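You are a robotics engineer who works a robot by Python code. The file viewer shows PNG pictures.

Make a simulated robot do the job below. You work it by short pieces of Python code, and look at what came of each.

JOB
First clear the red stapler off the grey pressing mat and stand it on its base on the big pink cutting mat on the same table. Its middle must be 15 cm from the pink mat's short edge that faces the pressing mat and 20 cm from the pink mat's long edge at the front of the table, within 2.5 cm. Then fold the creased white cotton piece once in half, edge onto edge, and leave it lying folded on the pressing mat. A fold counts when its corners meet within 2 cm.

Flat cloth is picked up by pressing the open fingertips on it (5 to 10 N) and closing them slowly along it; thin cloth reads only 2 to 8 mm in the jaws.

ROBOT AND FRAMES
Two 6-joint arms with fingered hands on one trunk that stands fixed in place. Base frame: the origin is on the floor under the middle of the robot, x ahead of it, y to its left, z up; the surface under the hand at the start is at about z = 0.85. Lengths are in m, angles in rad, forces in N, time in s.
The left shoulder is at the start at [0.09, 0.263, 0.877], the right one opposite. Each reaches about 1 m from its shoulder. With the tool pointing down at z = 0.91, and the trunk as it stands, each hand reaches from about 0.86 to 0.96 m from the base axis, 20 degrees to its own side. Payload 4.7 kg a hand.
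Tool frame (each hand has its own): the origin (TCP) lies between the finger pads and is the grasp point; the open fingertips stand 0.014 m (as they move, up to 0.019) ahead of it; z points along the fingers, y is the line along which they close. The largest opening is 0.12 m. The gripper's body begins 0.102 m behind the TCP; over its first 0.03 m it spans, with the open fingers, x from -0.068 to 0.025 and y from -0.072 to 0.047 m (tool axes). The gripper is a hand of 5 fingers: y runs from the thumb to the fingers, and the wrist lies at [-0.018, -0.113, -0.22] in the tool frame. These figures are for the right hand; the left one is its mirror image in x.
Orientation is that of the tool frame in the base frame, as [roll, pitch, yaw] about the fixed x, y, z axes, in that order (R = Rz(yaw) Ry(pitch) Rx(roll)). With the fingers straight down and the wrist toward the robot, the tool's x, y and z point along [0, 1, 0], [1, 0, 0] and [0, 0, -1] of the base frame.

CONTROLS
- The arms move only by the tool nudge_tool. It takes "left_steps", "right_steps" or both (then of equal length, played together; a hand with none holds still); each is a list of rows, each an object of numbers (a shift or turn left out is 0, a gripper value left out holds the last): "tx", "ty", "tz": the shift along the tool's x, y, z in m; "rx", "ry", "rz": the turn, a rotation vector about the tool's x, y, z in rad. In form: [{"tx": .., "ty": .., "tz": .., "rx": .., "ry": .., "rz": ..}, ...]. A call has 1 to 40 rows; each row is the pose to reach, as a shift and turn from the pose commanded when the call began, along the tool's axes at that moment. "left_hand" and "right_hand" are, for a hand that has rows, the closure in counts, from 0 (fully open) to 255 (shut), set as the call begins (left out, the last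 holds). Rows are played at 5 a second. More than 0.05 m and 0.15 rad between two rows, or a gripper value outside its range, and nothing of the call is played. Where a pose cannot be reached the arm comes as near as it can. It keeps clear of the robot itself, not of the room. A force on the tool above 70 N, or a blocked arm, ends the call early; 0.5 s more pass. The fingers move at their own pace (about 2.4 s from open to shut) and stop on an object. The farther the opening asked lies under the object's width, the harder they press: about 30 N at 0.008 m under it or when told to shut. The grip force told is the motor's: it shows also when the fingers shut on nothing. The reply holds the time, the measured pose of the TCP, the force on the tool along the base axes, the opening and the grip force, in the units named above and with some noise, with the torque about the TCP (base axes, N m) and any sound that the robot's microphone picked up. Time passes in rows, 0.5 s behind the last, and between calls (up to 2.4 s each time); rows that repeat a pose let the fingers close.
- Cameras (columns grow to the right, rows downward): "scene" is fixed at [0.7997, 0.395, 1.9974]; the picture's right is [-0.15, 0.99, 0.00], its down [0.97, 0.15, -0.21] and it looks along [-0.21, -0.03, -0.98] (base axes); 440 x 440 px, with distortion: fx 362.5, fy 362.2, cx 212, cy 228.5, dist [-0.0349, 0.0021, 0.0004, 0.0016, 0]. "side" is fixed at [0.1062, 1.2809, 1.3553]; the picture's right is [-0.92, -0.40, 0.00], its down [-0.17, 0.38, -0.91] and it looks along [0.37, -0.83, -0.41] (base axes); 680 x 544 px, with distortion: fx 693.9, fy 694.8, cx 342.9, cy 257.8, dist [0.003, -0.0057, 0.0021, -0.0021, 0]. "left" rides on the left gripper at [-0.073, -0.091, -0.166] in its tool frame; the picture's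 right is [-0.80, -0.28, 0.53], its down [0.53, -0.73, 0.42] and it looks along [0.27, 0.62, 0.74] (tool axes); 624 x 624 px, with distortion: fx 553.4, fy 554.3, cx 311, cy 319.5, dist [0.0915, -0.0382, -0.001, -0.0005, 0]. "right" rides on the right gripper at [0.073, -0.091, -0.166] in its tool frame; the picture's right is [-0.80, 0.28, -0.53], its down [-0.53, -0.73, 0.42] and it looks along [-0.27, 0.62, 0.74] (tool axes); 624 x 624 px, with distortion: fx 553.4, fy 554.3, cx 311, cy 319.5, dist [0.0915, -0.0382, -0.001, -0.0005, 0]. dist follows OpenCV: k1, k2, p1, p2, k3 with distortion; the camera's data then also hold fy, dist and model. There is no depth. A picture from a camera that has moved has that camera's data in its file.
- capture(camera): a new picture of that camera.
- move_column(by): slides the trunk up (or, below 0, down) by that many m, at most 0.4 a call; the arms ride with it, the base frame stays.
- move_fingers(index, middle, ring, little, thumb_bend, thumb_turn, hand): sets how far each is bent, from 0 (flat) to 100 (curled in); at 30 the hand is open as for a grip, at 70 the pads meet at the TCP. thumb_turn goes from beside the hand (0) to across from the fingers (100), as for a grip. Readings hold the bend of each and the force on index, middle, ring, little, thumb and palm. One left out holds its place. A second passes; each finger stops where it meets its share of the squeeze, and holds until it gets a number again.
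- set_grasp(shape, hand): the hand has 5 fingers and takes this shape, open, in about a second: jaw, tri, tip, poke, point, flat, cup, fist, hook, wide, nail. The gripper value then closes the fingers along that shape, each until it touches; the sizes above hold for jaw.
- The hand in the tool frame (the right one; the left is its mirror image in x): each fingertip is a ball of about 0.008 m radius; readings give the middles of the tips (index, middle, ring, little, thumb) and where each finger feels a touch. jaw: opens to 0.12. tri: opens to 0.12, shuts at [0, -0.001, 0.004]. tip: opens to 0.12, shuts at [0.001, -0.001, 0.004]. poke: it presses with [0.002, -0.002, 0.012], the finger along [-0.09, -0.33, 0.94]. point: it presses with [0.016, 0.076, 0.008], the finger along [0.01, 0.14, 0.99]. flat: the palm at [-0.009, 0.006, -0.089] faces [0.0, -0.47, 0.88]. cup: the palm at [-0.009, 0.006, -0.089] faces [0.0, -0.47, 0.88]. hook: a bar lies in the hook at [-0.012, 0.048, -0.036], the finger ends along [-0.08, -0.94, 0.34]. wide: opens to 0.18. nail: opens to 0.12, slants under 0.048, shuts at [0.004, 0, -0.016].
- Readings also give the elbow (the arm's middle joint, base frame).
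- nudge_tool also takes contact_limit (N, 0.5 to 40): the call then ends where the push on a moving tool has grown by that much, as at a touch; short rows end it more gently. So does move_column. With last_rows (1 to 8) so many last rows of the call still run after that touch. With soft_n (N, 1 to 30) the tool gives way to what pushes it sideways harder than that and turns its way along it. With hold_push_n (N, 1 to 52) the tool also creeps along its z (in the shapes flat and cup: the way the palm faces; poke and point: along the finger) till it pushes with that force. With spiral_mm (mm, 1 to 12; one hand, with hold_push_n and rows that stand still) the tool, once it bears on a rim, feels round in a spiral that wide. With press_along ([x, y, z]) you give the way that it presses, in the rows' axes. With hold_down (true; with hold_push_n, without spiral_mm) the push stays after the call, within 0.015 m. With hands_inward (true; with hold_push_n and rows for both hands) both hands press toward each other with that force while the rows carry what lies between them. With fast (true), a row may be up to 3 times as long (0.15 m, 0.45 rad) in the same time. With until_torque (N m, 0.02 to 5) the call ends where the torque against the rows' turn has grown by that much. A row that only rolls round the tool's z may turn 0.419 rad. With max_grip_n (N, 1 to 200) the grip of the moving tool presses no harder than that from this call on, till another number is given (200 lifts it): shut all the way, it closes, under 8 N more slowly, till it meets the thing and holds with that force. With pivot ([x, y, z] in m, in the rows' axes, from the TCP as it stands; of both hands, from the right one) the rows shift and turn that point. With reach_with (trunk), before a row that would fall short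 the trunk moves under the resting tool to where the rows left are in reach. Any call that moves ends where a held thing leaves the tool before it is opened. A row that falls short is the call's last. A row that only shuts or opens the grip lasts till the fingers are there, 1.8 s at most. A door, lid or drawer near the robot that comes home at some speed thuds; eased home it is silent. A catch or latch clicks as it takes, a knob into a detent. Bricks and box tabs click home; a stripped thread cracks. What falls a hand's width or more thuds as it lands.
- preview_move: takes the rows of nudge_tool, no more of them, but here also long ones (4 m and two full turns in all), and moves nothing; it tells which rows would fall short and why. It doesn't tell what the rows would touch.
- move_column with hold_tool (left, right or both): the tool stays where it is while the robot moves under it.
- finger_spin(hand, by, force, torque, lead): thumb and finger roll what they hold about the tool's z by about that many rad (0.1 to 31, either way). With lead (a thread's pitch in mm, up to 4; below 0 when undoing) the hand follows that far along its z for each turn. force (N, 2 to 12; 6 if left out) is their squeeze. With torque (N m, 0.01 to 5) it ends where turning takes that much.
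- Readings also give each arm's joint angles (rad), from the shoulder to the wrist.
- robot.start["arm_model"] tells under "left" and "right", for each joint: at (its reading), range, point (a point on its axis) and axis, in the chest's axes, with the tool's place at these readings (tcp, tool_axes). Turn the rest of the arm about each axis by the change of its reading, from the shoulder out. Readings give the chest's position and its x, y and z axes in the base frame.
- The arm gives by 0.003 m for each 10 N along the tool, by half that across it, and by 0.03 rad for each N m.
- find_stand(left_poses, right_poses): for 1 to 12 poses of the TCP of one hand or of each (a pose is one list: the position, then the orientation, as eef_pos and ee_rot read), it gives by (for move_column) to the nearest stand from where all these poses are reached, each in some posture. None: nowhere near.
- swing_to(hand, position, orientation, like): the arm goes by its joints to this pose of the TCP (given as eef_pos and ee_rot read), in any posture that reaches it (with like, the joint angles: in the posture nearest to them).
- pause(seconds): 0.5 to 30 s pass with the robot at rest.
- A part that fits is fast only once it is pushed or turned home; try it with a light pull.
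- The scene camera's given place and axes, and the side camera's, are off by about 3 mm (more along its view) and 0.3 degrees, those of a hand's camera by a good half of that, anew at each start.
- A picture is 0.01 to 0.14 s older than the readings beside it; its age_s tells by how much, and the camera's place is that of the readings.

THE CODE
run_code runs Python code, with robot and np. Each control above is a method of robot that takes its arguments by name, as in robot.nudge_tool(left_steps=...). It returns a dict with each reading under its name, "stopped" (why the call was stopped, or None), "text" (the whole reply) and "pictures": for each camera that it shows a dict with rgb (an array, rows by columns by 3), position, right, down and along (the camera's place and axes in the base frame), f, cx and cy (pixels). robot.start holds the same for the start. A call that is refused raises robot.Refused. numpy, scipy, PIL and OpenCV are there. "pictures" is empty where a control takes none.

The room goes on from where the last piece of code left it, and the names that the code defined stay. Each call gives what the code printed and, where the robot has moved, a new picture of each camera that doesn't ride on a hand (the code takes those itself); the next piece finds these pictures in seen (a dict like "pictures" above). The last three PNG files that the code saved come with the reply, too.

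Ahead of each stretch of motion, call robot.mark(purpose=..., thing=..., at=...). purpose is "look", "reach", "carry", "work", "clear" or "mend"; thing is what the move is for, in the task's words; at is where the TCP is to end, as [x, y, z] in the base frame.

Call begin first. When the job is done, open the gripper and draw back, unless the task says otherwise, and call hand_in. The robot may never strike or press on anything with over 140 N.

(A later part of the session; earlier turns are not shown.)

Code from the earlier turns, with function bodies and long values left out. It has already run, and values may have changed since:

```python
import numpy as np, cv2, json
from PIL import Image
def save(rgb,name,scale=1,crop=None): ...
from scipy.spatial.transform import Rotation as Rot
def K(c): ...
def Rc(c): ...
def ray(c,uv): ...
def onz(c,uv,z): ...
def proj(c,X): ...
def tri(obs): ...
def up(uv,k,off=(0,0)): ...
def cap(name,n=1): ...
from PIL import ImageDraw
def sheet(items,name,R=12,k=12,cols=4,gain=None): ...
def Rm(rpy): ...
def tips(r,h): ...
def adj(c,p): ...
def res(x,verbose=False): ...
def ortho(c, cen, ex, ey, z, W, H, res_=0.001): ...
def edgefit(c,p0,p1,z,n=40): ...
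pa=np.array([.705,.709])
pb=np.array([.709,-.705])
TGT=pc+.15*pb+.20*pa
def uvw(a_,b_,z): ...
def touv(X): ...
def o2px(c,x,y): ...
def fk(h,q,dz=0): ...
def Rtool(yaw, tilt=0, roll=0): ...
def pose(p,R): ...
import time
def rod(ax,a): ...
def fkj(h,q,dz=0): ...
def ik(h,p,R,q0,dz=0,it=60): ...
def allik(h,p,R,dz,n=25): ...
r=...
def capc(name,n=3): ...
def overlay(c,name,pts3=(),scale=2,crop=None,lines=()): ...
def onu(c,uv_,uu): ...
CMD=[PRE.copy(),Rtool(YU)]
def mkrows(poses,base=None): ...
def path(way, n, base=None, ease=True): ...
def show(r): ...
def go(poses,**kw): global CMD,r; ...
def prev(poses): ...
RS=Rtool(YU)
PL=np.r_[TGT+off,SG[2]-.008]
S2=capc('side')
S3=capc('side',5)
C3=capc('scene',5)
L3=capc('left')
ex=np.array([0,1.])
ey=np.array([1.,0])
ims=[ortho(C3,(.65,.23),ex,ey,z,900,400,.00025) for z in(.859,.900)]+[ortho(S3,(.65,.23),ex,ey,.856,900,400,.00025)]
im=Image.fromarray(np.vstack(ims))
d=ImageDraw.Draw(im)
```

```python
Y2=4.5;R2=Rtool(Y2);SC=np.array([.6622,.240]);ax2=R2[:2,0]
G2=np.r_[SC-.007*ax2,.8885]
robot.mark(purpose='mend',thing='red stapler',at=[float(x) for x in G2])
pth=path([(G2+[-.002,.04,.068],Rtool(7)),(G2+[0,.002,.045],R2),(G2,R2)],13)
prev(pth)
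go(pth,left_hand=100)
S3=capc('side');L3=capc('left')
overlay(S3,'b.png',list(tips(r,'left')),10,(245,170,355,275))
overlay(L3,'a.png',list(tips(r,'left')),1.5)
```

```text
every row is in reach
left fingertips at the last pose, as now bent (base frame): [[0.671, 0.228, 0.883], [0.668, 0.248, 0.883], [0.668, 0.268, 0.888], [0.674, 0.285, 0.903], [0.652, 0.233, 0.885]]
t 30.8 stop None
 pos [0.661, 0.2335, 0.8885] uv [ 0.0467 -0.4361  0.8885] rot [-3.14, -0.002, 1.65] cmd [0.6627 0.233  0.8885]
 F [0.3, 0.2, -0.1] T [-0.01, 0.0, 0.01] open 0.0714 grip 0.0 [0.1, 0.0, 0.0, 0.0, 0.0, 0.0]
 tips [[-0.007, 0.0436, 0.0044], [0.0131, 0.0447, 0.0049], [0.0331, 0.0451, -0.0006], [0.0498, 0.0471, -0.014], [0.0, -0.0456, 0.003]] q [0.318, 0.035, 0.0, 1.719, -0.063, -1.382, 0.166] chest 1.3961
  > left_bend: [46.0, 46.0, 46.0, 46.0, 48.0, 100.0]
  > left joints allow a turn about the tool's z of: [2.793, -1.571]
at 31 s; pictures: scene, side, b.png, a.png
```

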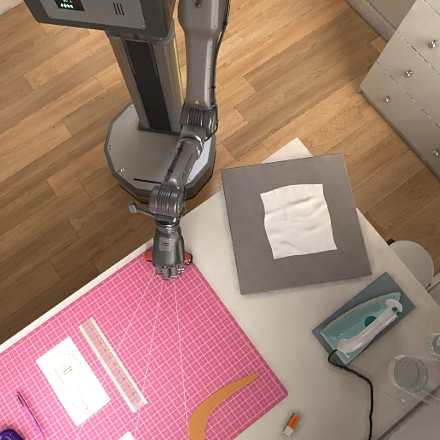

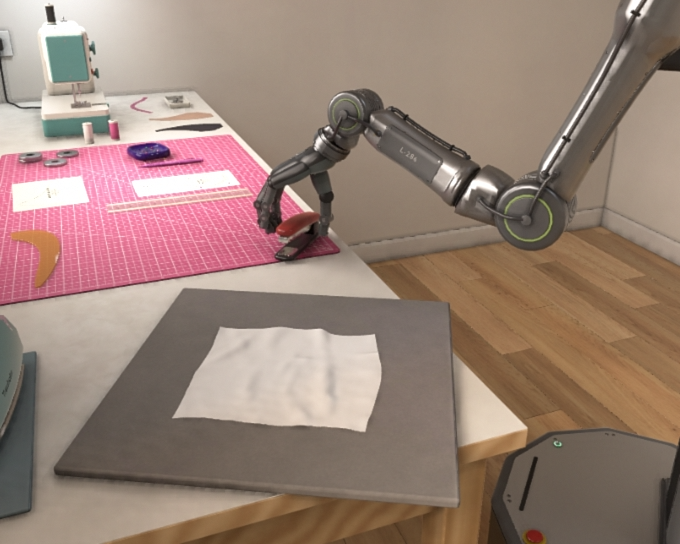

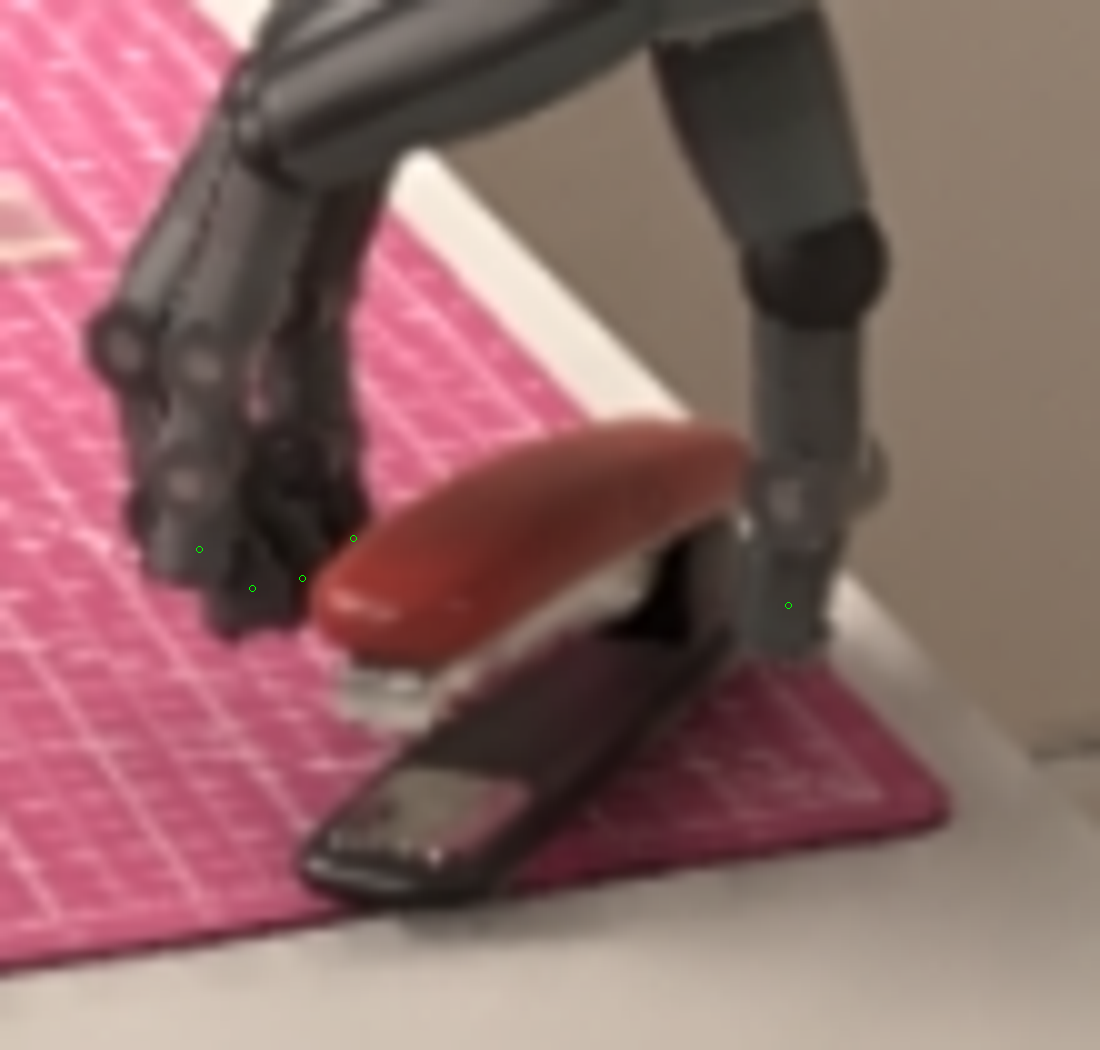

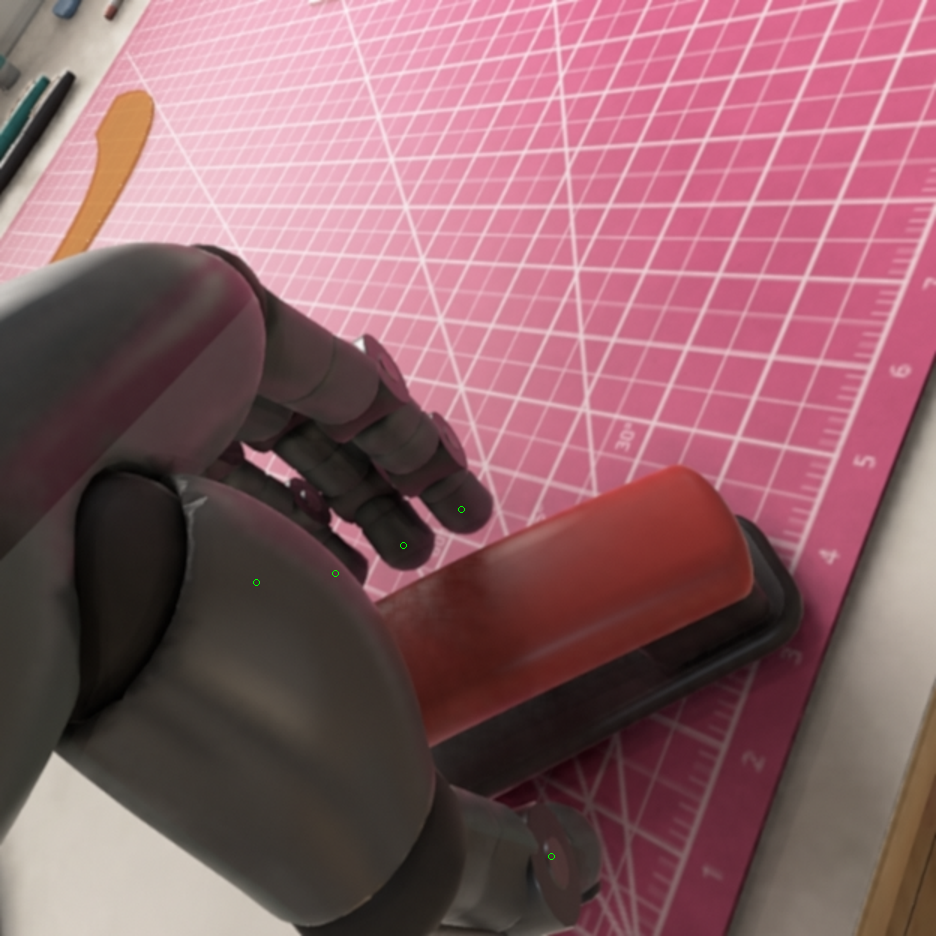

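```python
go([(G2,R2)],left_hand=219,max_grip_n=10)
S3=capc('side');L3=capc('left')
overlay(S3,'b.png',list(tips(r,'left')),10,(245,170,355,275))
overlay(L3,'a.png',list(tips(r,'left')),1.5)
```

```text
t 32.8 stop None
 pos [0.6596, 0.2339, 0.8879] uv [ 0.0455 -0.4353  0.8879] rot [-3.14, -0.002, 1.65] cmd [0.6627 0.233  0.8885]
 F [-0.7, 0.3, 0.6] T [0.01, 0.03, 0.0] open 0.0229 grip 9.7 [5.2, 0.8, 1.6, 1.1, 7.7, 0.1]
 tips [[-0.007, 0.019, 0.0044], [0.0125, 0.0159, 0.0037], [0.0322, 0.0151, 0.0002], [0.0505, 0.0215, -0.0142], [-0.001, -0.0211, 0.0029]] q [0.316, 0.033, 0.0, 1.719, -0.063, -1.381, 0.166] chest 1.3961
  > left_mean force: [-0.15, -0.06, -0.15]
  > left_bend: [63.0, 65.0, 66.0, 63.0, 62.0, 100.0]
  > left_touch: [[-0.0084, 0.0176, -0.0046], [0.0139, 0.0087, 0.0037], [0.0319, 0.0109, -0.0051], [0.0502, 0.0152, -0.0141], [-0.0009, -0.0182, -0.0055]]
  > left joints allow a turn about the tool's z of: [2.793, -1.571]
at 33 s; pictures: scene, side, b.png, a.png
```

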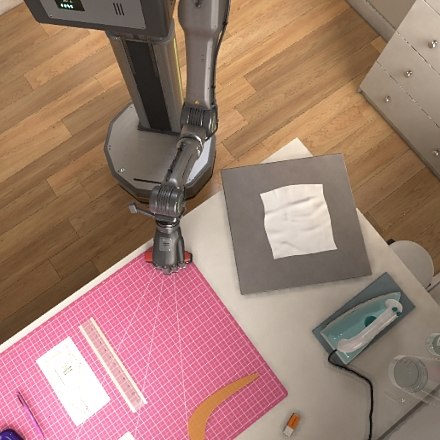

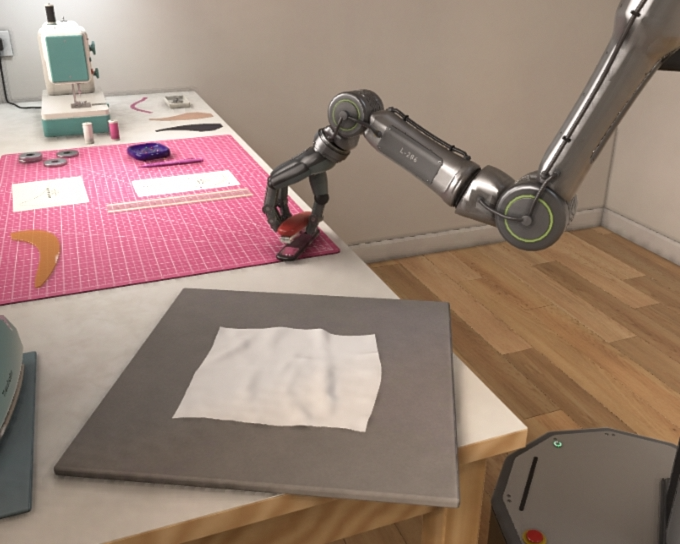

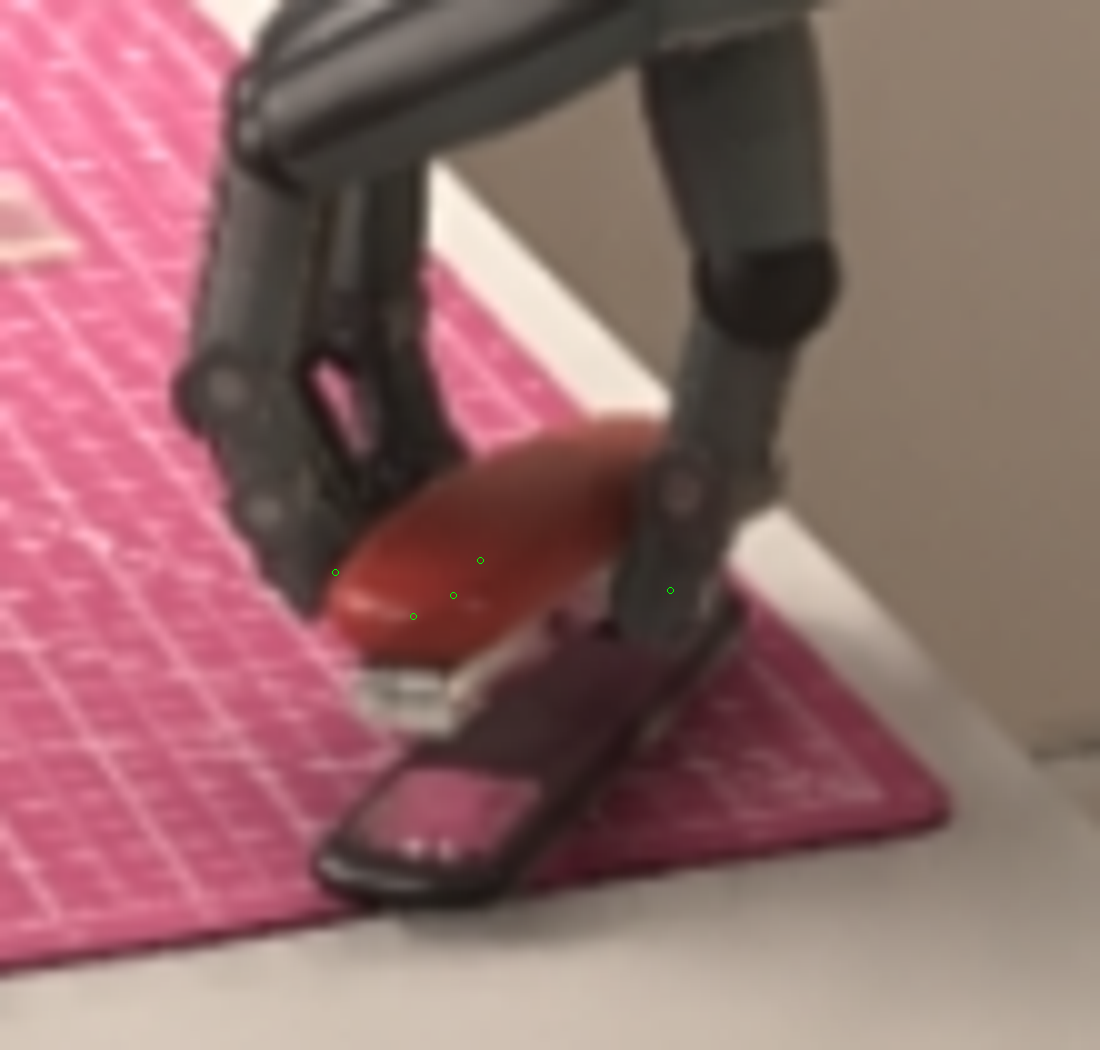

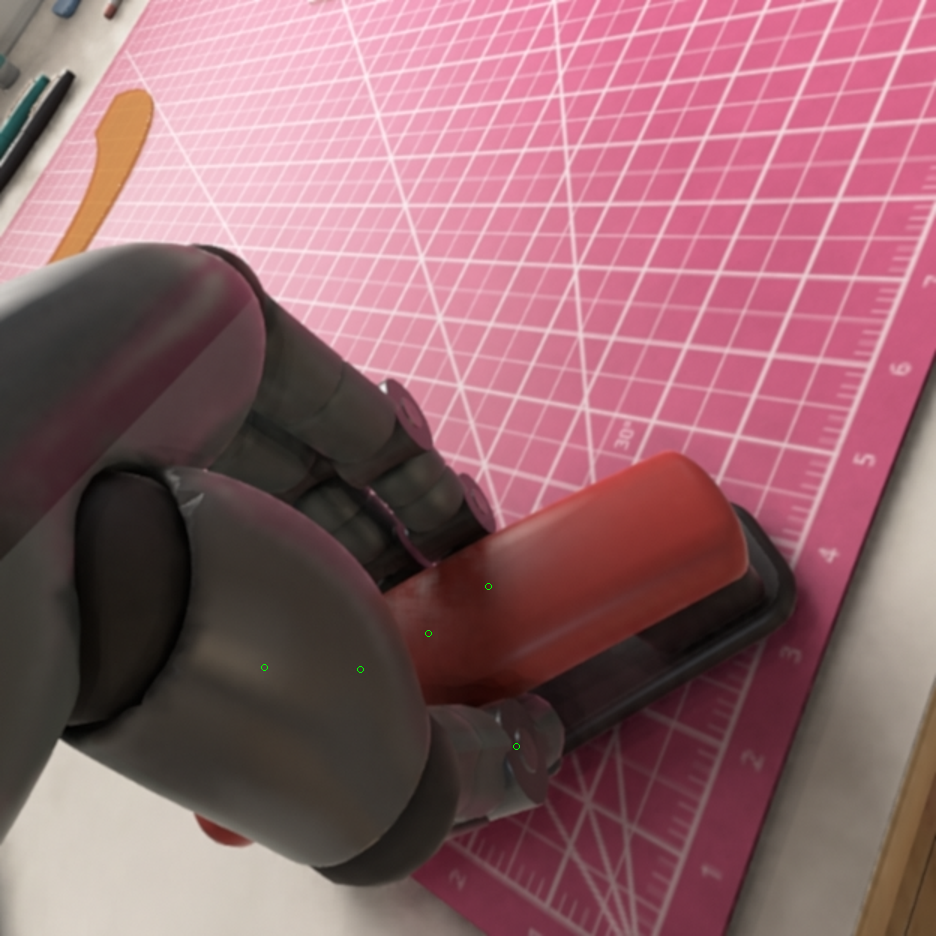

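```python
PL=np.r_[TGT+[0.0005,-.0065],.8885]
robot.mark(purpose='carry',thing='red stapler',at=[float(x) for x in PL])
go(path([(G2+[.003,0,.012],R2),(G2+[.03,.005,.018],R2),(PL+[-.03,-.005,.018],R2),(PL+[0,0,.008],R2)],15))
if not r['stopped']:
    go([(PL+[0,0,z],R2) for z in(.005,.002,0,-.002,-.004)],contact_limit=3)
S3=capc('side');L3=capc('left')
overlay(S3,'b.png',[np.r_[TGT,.853]],8,(140,160,290,285))
overlay(L3,'a.png',[np.r_[TGT,.853]],1.5)
```

```text
t 36.3 stop None
 pos [0.8266, 0.2628, 0.8944] uv [ 0.2131 -0.4605  0.8944] rot [-3.138, -0.002, 1.648] cmd [0.8268 0.2631 0.8965]
 F [0.5, 0.0, -2.8] T [0.01, 0.05, -0.02] open 0.0228 grip 10.2 [4.7, 1.2, 1.7, 1.3, 7.8, 0.0]
 tips [[-0.0074, 0.0192, 0.0052], [0.0131, 0.0158, 0.0029], [0.0322, 0.0151, 0.0002], [0.0505, 0.0215, -0.0142], [0.0002, -0.0212, 0.0029]] q [0.696, 0.173, 0.0, 1.075, 0.07, -1.114, 0.216] chest 1.3957
  > left_bend: [63.0, 66.0, 66.0, 63.0, 61.0, 100.0]
  > left_touch: [[-0.0098, 0.0175, -0.0047], [0.0132, 0.009, 0.003], [0.0323, 0.0122, -0.0046], [0.0502, 0.0155, -0.0138], [-0.0001, -0.0184, -0.0072]]
  > left joints allow a turn about the tool's z of: [1.047, -1.222]
t 37.9 stop stopped in row 5 (left hand): the force on the tool changed by as much as was asked; the commanded pose now lies on the row's line, as far along as the tool got
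 pos [0.8265, 0.2649, 0.8854] uv [ 0.2137 -0.4585  0.8854] rot [-3.14, -0.002, 1.65] cmd [0.8265 0.2649 0.8854]
 F [-0.7, 0.0, -1.7] T [0.02, -0.05, -0.04] open 0.0228 grip 10.4 [4.8, 1.4, 1.0, 1.0, 7.3, 0.0]
 tips [[-0.0068, 0.0183, 0.0047], [0.0131, 0.0158, 0.0029], [0.0322, 0.0151, 0.0002], [0.0504, 0.021, -0.0156], [0.0002, -0.0212, 0.0029]] q [0.696, 0.171, 0.0, 1.052, 0.068, -1.089, 0.216] chest 1.3956
  > left_bend: [63.0, 66.0, 66.0, 64.0, 61.0, 100.0]
  > left_touch: [[-0.009, 0.0177, -0.0063], [0.013, 0.008, 0.0027], [0.0321, 0.01, -0.0025], [0.0495, 0.0149, -0.0155], [-0.0003, -0.0176, -0.0075]]
  > left joints allow a turn about the tool's z of: [1.047, -1.222]
  > stopped in row 5 (left hand): the force on the tool changed by as much as was asked; the commanded pose now lies on the row's line, as far along as the tool got
at 38 s; pictures: scene, side, b.png, a.png
```

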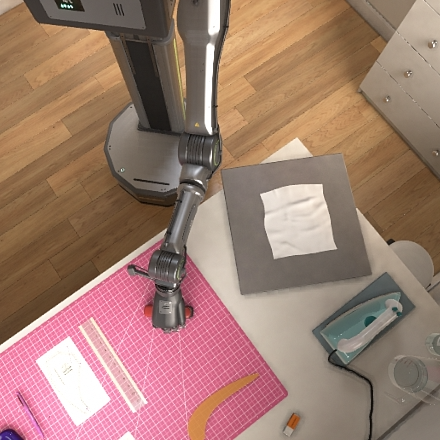

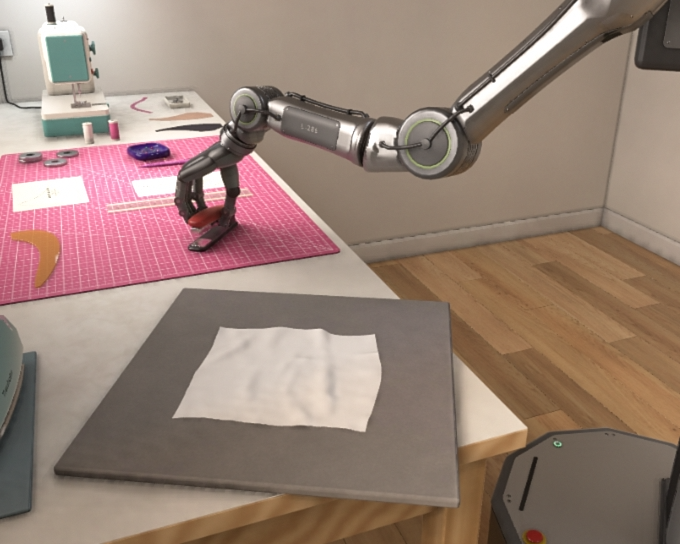

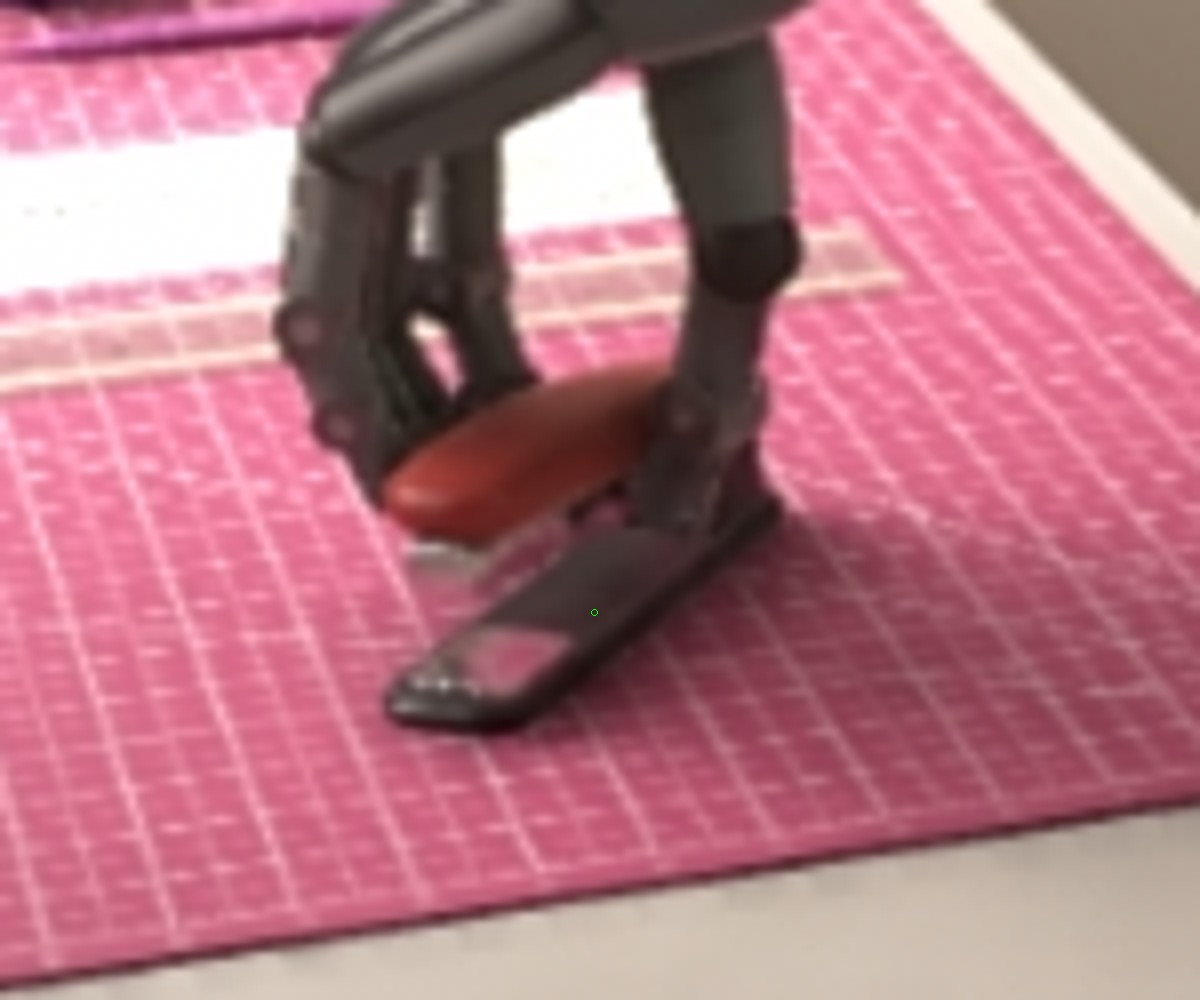

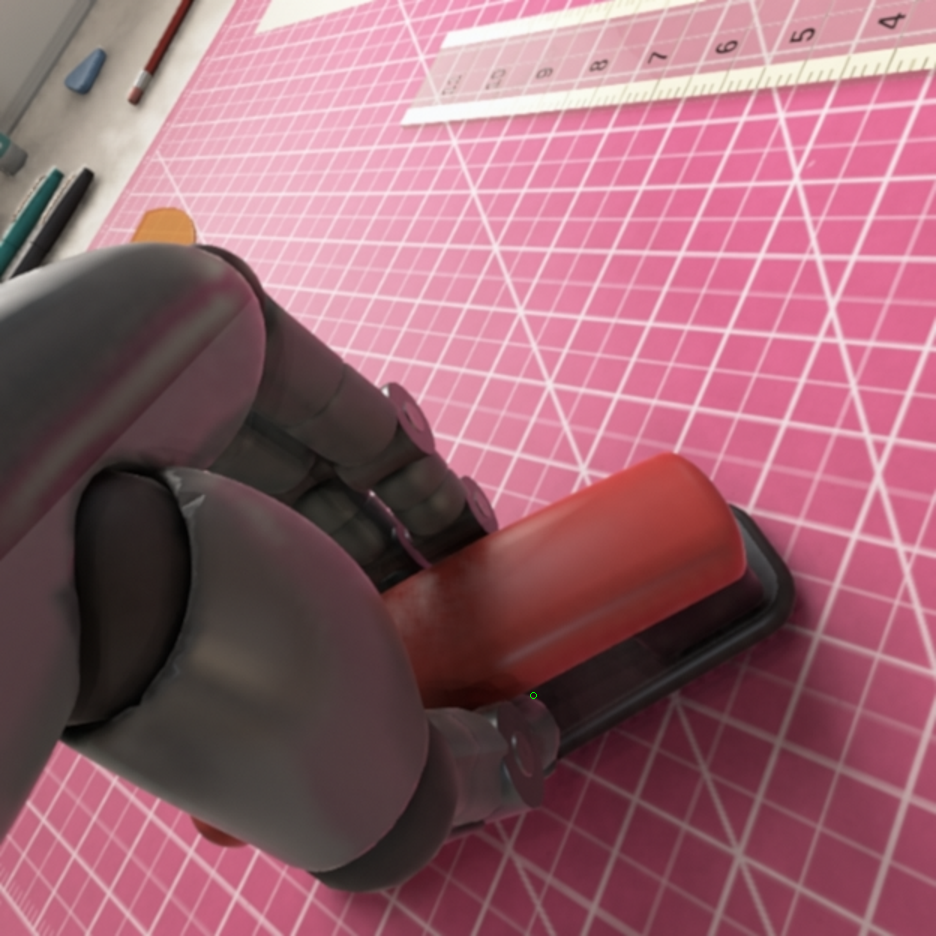

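```python
p0=CMD[0].copy();CMD[1]=R2
UPP=p0+[-.035,.07,.085]
robot.mark(purpose='clear',thing='red stapler',at=[float(x) for x in UPP])
go([(p0,R2)],left_hand=115)
go(path([(p0+[0,0,.03],R2),(p0+[-.003,.006,.06],R2),(UPP,Rtool(7))],8))
C4=capc('scene',4);S4=capc('side',4)
overlay(S4,'b.png',[np.r_[TGT,.853]],8,(140,160,290,285))
ims=[ortho(C4,TGT,pb,pa,z,1000,1000,.0005) for z in(.857,)]
im=Image.fromarray(ims[0]);d=ImageDraw.Draw(im);d.ellipse([450,450,550,550],outline=(0,255,0));d.line([(200,100),(200,900)],fill=(0,255,0));d.line([(200,100),(900,100)],fill=(0,255,0));im.save('a.png')
```

```text
t 39.8 stop None
 pos [0.8261, 0.2645, 0.8859] uv [ 0.2132 -0.4587  0.8859] rot [-3.14, -0.002, 1.65] cmd [0.8265 0.2649 0.8854]
 F [-0.1, 0.3, 0.1] T [-0.03, -0.01, 0.04] open 0.0654 grip 0.1 [0.0, 0.0, 0.0, 0.0, 0.0, 0.1]
 tips [[-0.0081, 0.0409, 0.0051], [0.0127, 0.0411, 0.0036], [0.0326, 0.0415, -0.0002], [0.0512, 0.0447, -0.0143], [-0.0002, -0.0428, 0.0043]] q [0.696, 0.171, 0.0, 1.054, 0.068, -1.089, 0.216] chest 1.3955
  > left_mean force: [0.02, 0.01, -0.62]
  > left_bend: [48.0, 48.0, 48.0, 48.0, 48.0, 100.0]
  > left joints allow a turn about the tool's z of: [1.047, -1.222]
t 41.8 stop None
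 pos [0.7917, 0.3343, 0.9735] uv [ 0.2025 -0.3816  0.9735] rot [-3.138, 0.0, 1.687] cmd [0.7915 0.3349 0.9704]
 F [0.0, -0.1, -1.1] T [-0.02, 0.02, -0.02] open 0.0657 grip 0.1 [0.1, 0.0, 0.0, 0.1, 0.0, 0.1]
 tips [[-0.0081, 0.0409, 0.0051], [0.0127, 0.0411, 0.0036], [0.0326, 0.0415, -0.0002], [0.0512, 0.0447, -0.0143], [-0.0002, -0.0428, 0.0043]] q [0.637, 0.316, 0.0, 1.377, 0.188, -1.365, 0.236] chest 1.3954
  > left_bend: [48.0, 48.0, 48.0, 48.0, 48.0, 100.0]
  > left joints allow a turn about the tool's z of: [1.396, -1.745]
at 42 s; pictures: scene, side, b.png, a.png
```

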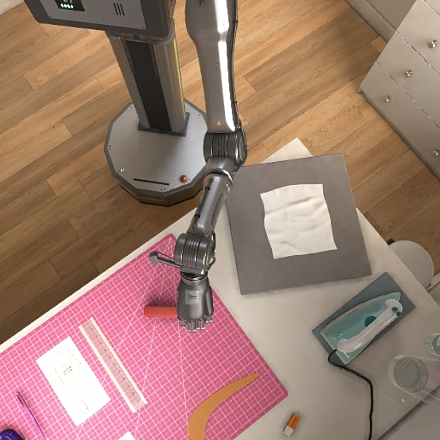

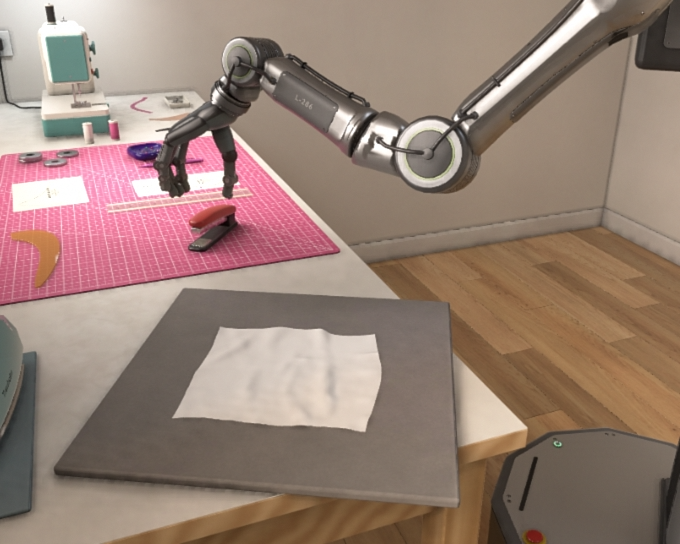

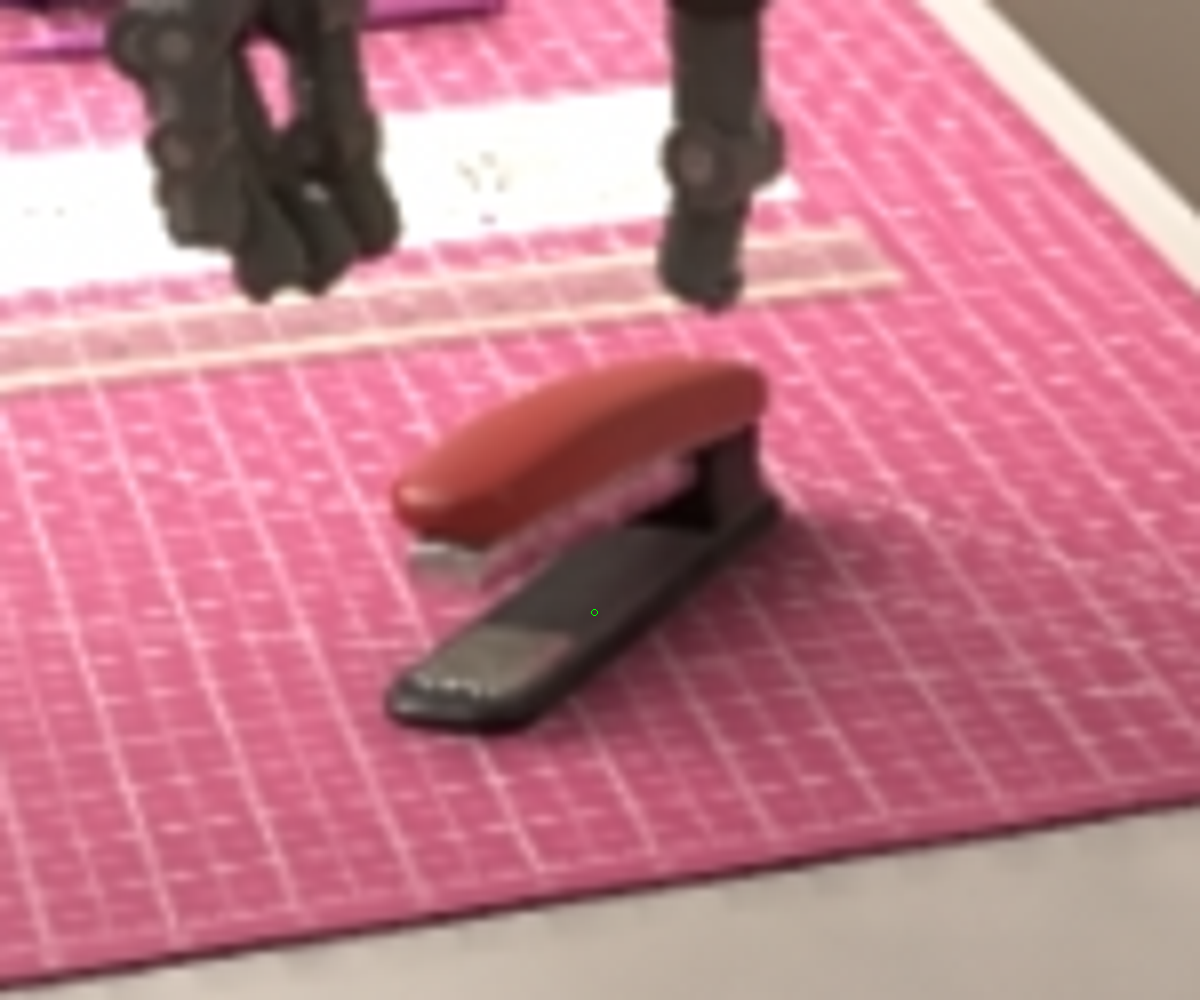

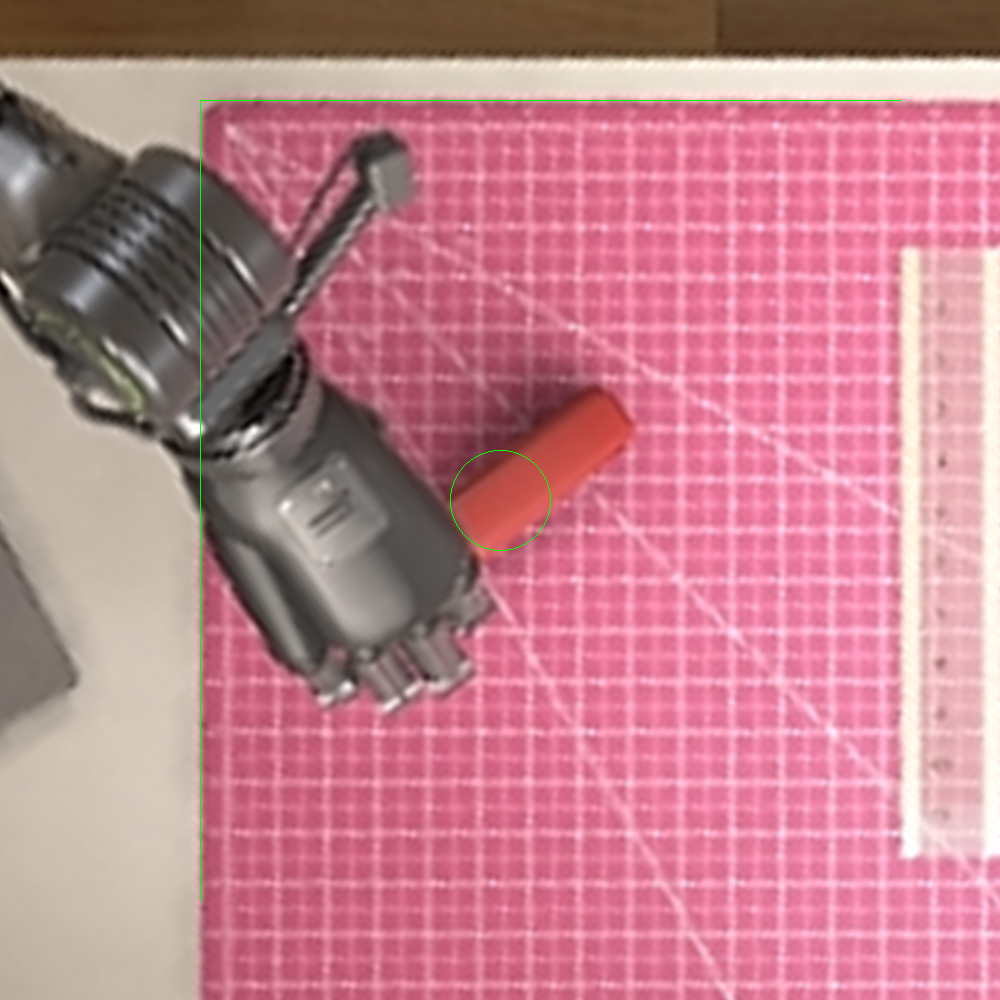

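```python
import scipy.sparse as sp
def mkcloth(n=13,Lx=.225,Ly=.21,alt=True):
    xs=np.linspace(-Lx/2,Lx/2,n);ys=np.linspace(-Ly/2,Ly/2,n)
    X=np.array([[x,y,0] for x in xs for y in ys]);I=lambda i,j:i*n+j;F=[]
    for i in range(n-1):
        for j in range(n-1):
            if alt and (i+j)%2: F+=[(I(i,j),I(i+1,j),I(i,j+1)),(I(i+1,j),I(i+1,j+1),I(i,j+1))]
            else: F+=[(I(i,j),I(i+1,j),I(i+1,j+1)),(I(i,j),I(i+1,j+1),I(i,j+1))]
    E={}
    for f in F:
        for k in range(3):E.setdefault(tuple(sorted((f[k],f[(k+1)%3]))),[]).append(f[(k+2)%3])
    Q=np.zeros((n*n,n*n))
    cot=lambda a,b:a@b/np.linalg.norm(np.cross(a,b))
    for (a_,b_),o in E.items():
        if len(o)<2:continue
        x0,x1,x2,x3=X[[a_,b_,o[0],o[1]]];e0=x1-x0
        c01,c02,c03,c04=cot(e0,x2-x0),cot(e0,x3-x0),cot(-e0,x2-x1),cot(-e0,x3-x1)
        Kk=np.array([c03+c04,c01+c02,-c01-c03,-c02-c04]);A=(np.linalg.norm(np.cross(e0,x2-x0))+np.linalg.norm(np.cross(e0,x3-x0)))/2
        Q[np.ix_([a_,b_,o[0],o[1]],[a_,b_,o[0],o[1]])]+=np.outer(Kk,Kk)/A
    Ed=np.array(list(E));D=sp.csr_matrix((np.r_[np.ones(len(Ed)),-np.ones(len(Ed))],(np.r_[np.arange(len(Ed)),np.arange(len(Ed))],np.r_[Ed[:,0],Ed[:,1]])),shape=(len(Ed),n*n))
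    return dict(n=n,X=X,F=np.array(F),D=D,Dt=D.T.tocsr(),L=np.linalg.norm(D@X,axis=1),Q=sp.csr_matrix(Q/(Lx*Ly/n/n)),I=I)
def sim(cl,cs,segs,x=None,mu=.6,dt=4e-4,damp=3):
    # segs: (T, idx, fn(t,x0)->positions); batch over bending lengths cs
    B=len(cs);N=len(cl['X'])
    x=np.repeat(cl['X'][:,None,:],B,1) if x is None else x.copy();vv=np.zeros_like(x)
    kb=(9.81*np.array(cs)**3)[None,:,None];ks=.35/dt**2;snaps=[]
    for T,idx,fn in segs:
        x0=x[idx].copy() if idx is not None else None;ns=int(T/dt)
        for k in range(ns):
            xf=(x+.3*dt*vv).reshape(N,-1);d=(cl['D']@xf).reshape(-1,B,3);l=np.sqrt((d*d).sum(-1,keepdims=True))
            a=-(cl['Dt']@(ks*(1-cl['L'][:,None,None]/l)*d).reshape(-1,B*3)).reshape(N,B,3)-kb*(cl['Q']@xf).reshape(N,B,3)
            a[...,2]-=9.81;vv=(vv+dt*a)*(1-damp*dt)
            jn=np.maximum(0,-(x[...,2]/dt+vv[...,2]));vv[...,2]+=jn
            vt=np.sqrt(vv[...,0]**2+vv[...,1]**2)+1e-12;vv[...,:2]*=np.maximum(0,1-mu*jn/vt)[...,None]
            if idx is not None:
                if k%10==0: tg=fn(min(1,(k+10)/ns),x0);vk=(tg-x[idx])/(10*dt)
                vv[idx]=vk
            x+=dt*vv
        snaps.append(x.copy())
    return snaps
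def drawc(cl,rows,name,S=900):
    W=300;im=Image.new('RGB',(W*len(rows[0][0]),W*len(rows)),'gray');d=ImageDraw.Draw(im)
    for ri,x in enumerate(rows):
        for b in range(x.shape[1]):
            Pp=x[:,b];Fz=Pp[cl['F']];nn=np.cross(Fz[:,1]-Fz[:,0],Fz[:,2]-Fz[:,0]);nn/=np.linalg.norm(nn,axis=1,keepdims=True)
            for f in np.argsort(Fz[...,2].mean(1)+1e-3*cl['X'][cl['F']][...,0].mean(1)):
                g=int(130+120*abs(nn[f,2]));col=(g,g,g) if nn[f,2]>0 else (g,int(g*.7),int(g*.4))
                d.polygon([(W*b+W/2-p[1]*S,W*ri+W/2-p[0]*S) for p in Fz[f]],fill=col,outline=(90,90,90))
    im.save(name)
cl=mkcloth(13);I=cl['I'];n=13
def errs(x): return [[round(100*np.linalg.norm(x[I(n-1,j),b]-x[I(0,j),b]),1) for j in(0,n-1)] for b in range(x.shape[1])]
sm=lambda t:t*t*(3-2*t)
cs=[.008,.015,.022,.03,.045]
def midfold(h,tilt,T=3,ze=.012,over=0):
    idx=[I(i,j) for i in(n-1,n-2) for j in(6,7)]
    def fn(t,x0):
        t=sm(t);c=x0[:2].mean(0);th=np.pi*t
        p=np.array([(.1125+over/2)*np.cos(th)-over/2,0,h*np.sin(th)**.8+ze*t]);ang=np.radians(90*min(1,t*4)+tilt*t)
        R=Rot.from_euler('y',-ang).as_matrix();return (x0-c)@R.T+p+c*[0,1,0]
    return [(T,idx,fn),(1,None,None)]
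t0=time.time();rows=[]
for h,tilt,T_ in((.09,45,3),(.04,45,3),(.13,45,3),(.09,45,.8)):
    sn=sim(cl,cs,midfold(h,tilt,T_));rows.append(sn[-1]);print(h,tilt,T_,np.array(errs(sn[-1])).tolist(),time.time()-t0)
drawc(cl,rows,'a.png')
```

```text
0.09 45 3 [[12.7, 7.3], [1.9, 4.1], [4.1, 1.4], [1.3, 1.5], [1.7, 1.8]] 4.940287113189697
0.04 45 3 [[5.1, 5.1], [1.9, 5.7], [3.8, 3.8], [3.7, 3.7], [0.3, 0.4]] 9.73544454574585
0.13 45 3 [[8.4, 9.9], [7.3, 3.7], [3.7, 3.7], [3.7, 3.7], [3.5, 3.5]] 14.104568243026733
0.09 45 0.8 [[8.2, 5.4], [8.2, 3.7], [3.7, 3.8], [1.3, 1.6], [1.7, 1.9]] 15.968990325927734
at 42 s; pictures: a.png
```

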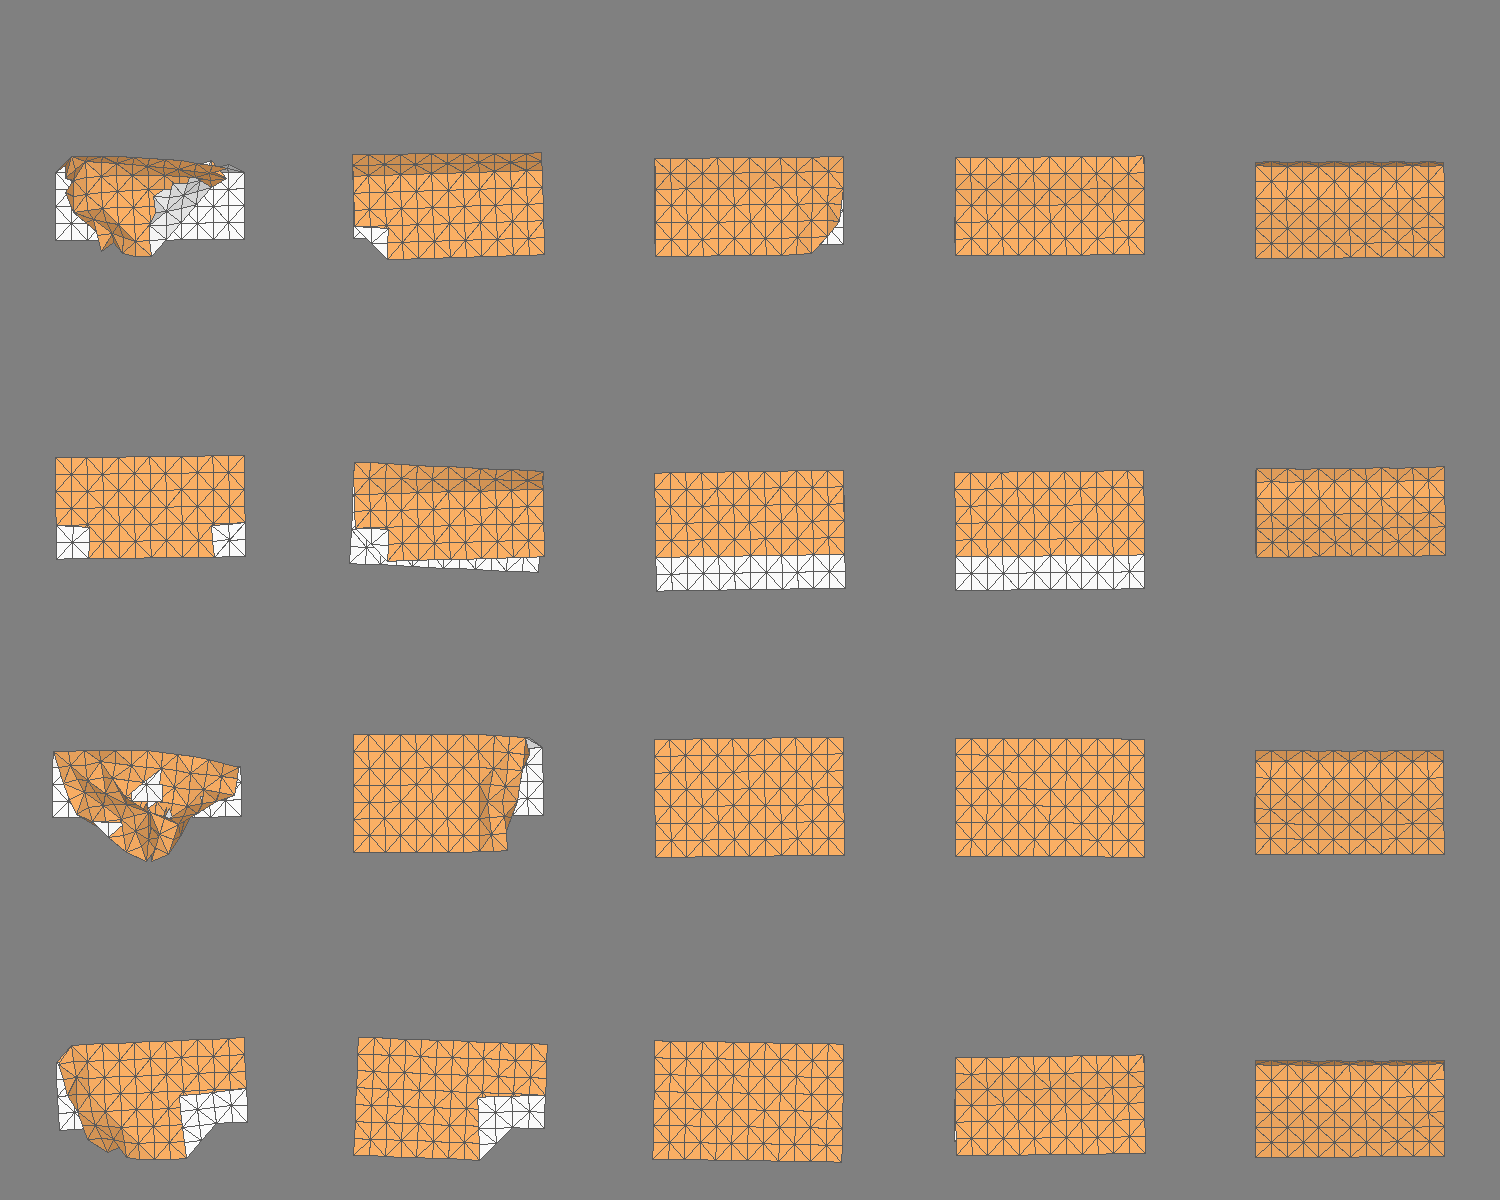

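```python
PG=uvw(.082,-.002,.874)
robot.mark(purpose='reach',thing='white cotton piece, middle of its far edge',at=[float(x) for x in PG])
pth=path([(np.array([.68,.50,.965]),Rtool(13)),(PG+[.02,-.03,.05],RS),(PG+[0,0,.014],RS)],16)
prev(pth)
go(pth,left_hand=182)
C5=capc('scene',4);S5=capc('side',4);L5=capc('left')
tp=tips(r,'left');foot=[np.r_[t[:2],.862] for t in tp]
print([touv(t) for t in tp])
overlay(S5,'b.png',list(tp)+foot,5,(150,260,400,450))
overlay(L5,'a.png',list(tp)+foot,2,lines=[[uvw(.11,-.1,.862),uvw(.11,.1,.862)]])
im=Image.fromarray(ortho(C5,TGT,pb,pa,.885,1000,1000,.0003));d=ImageDraw.Draw(im);d.ellipse([417,417,583,583],outline=(0,255,0));d.ellipse([497,497,503,503],outline=(0,255,0));im.save('c.png')
```

```text
every row is in reach
left fingertips at the last pose, as now bent (base frame): [[0.599, 0.661, 0.886], [0.593, 0.681, 0.887], [0.587, 0.7, 0.891], [0.584, 0.718, 0.905], [0.517, 0.642, 0.887]]
t 45.5 stop None
 pos [0.5577, 0.6554, 0.8908] uv [ 0.0816 -0.0032  0.8908] rot [-3.141, 0.003, 1.888] cmd [0.5577 0.6566 0.888 ]
 F [-0.8, -0.5, 1.2] T [0.03, 0.0, 0.01] open 0.0355 grip 0.2 [0.0, 0.0, 0.0, 0.1, 0.0, 0.0]
 tips [[-0.0074, 0.0259, 0.0048], [0.0133, 0.0262, 0.0051], [0.0326, 0.0274, 0.0006], [0.0501, 0.0286, -0.0144], [-0.0006, -0.0275, 0.0034]] q [0.033, 0.906, 0.0, 1.532, 0.691, -0.96, 0.365] chest 1.3944
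  > left_bend: [59.0, 59.0, 58.0, 59.0, 58.0, 100.0]
  > left joints allow a turn about the tool's z of: [1.745, -1.92]
[array([ 0.1075, -0.0107,  0.886 ]), array([0.1078, 0.01  , 0.8856]), array([0.1091, 0.0293, 0.8901]), array([0.1104, 0.0469, 0.905 ]), array([ 0.0541, -0.0037,  0.8874])]
at 46 s; pictures: scene, side, b.png, a.png, c.png
```

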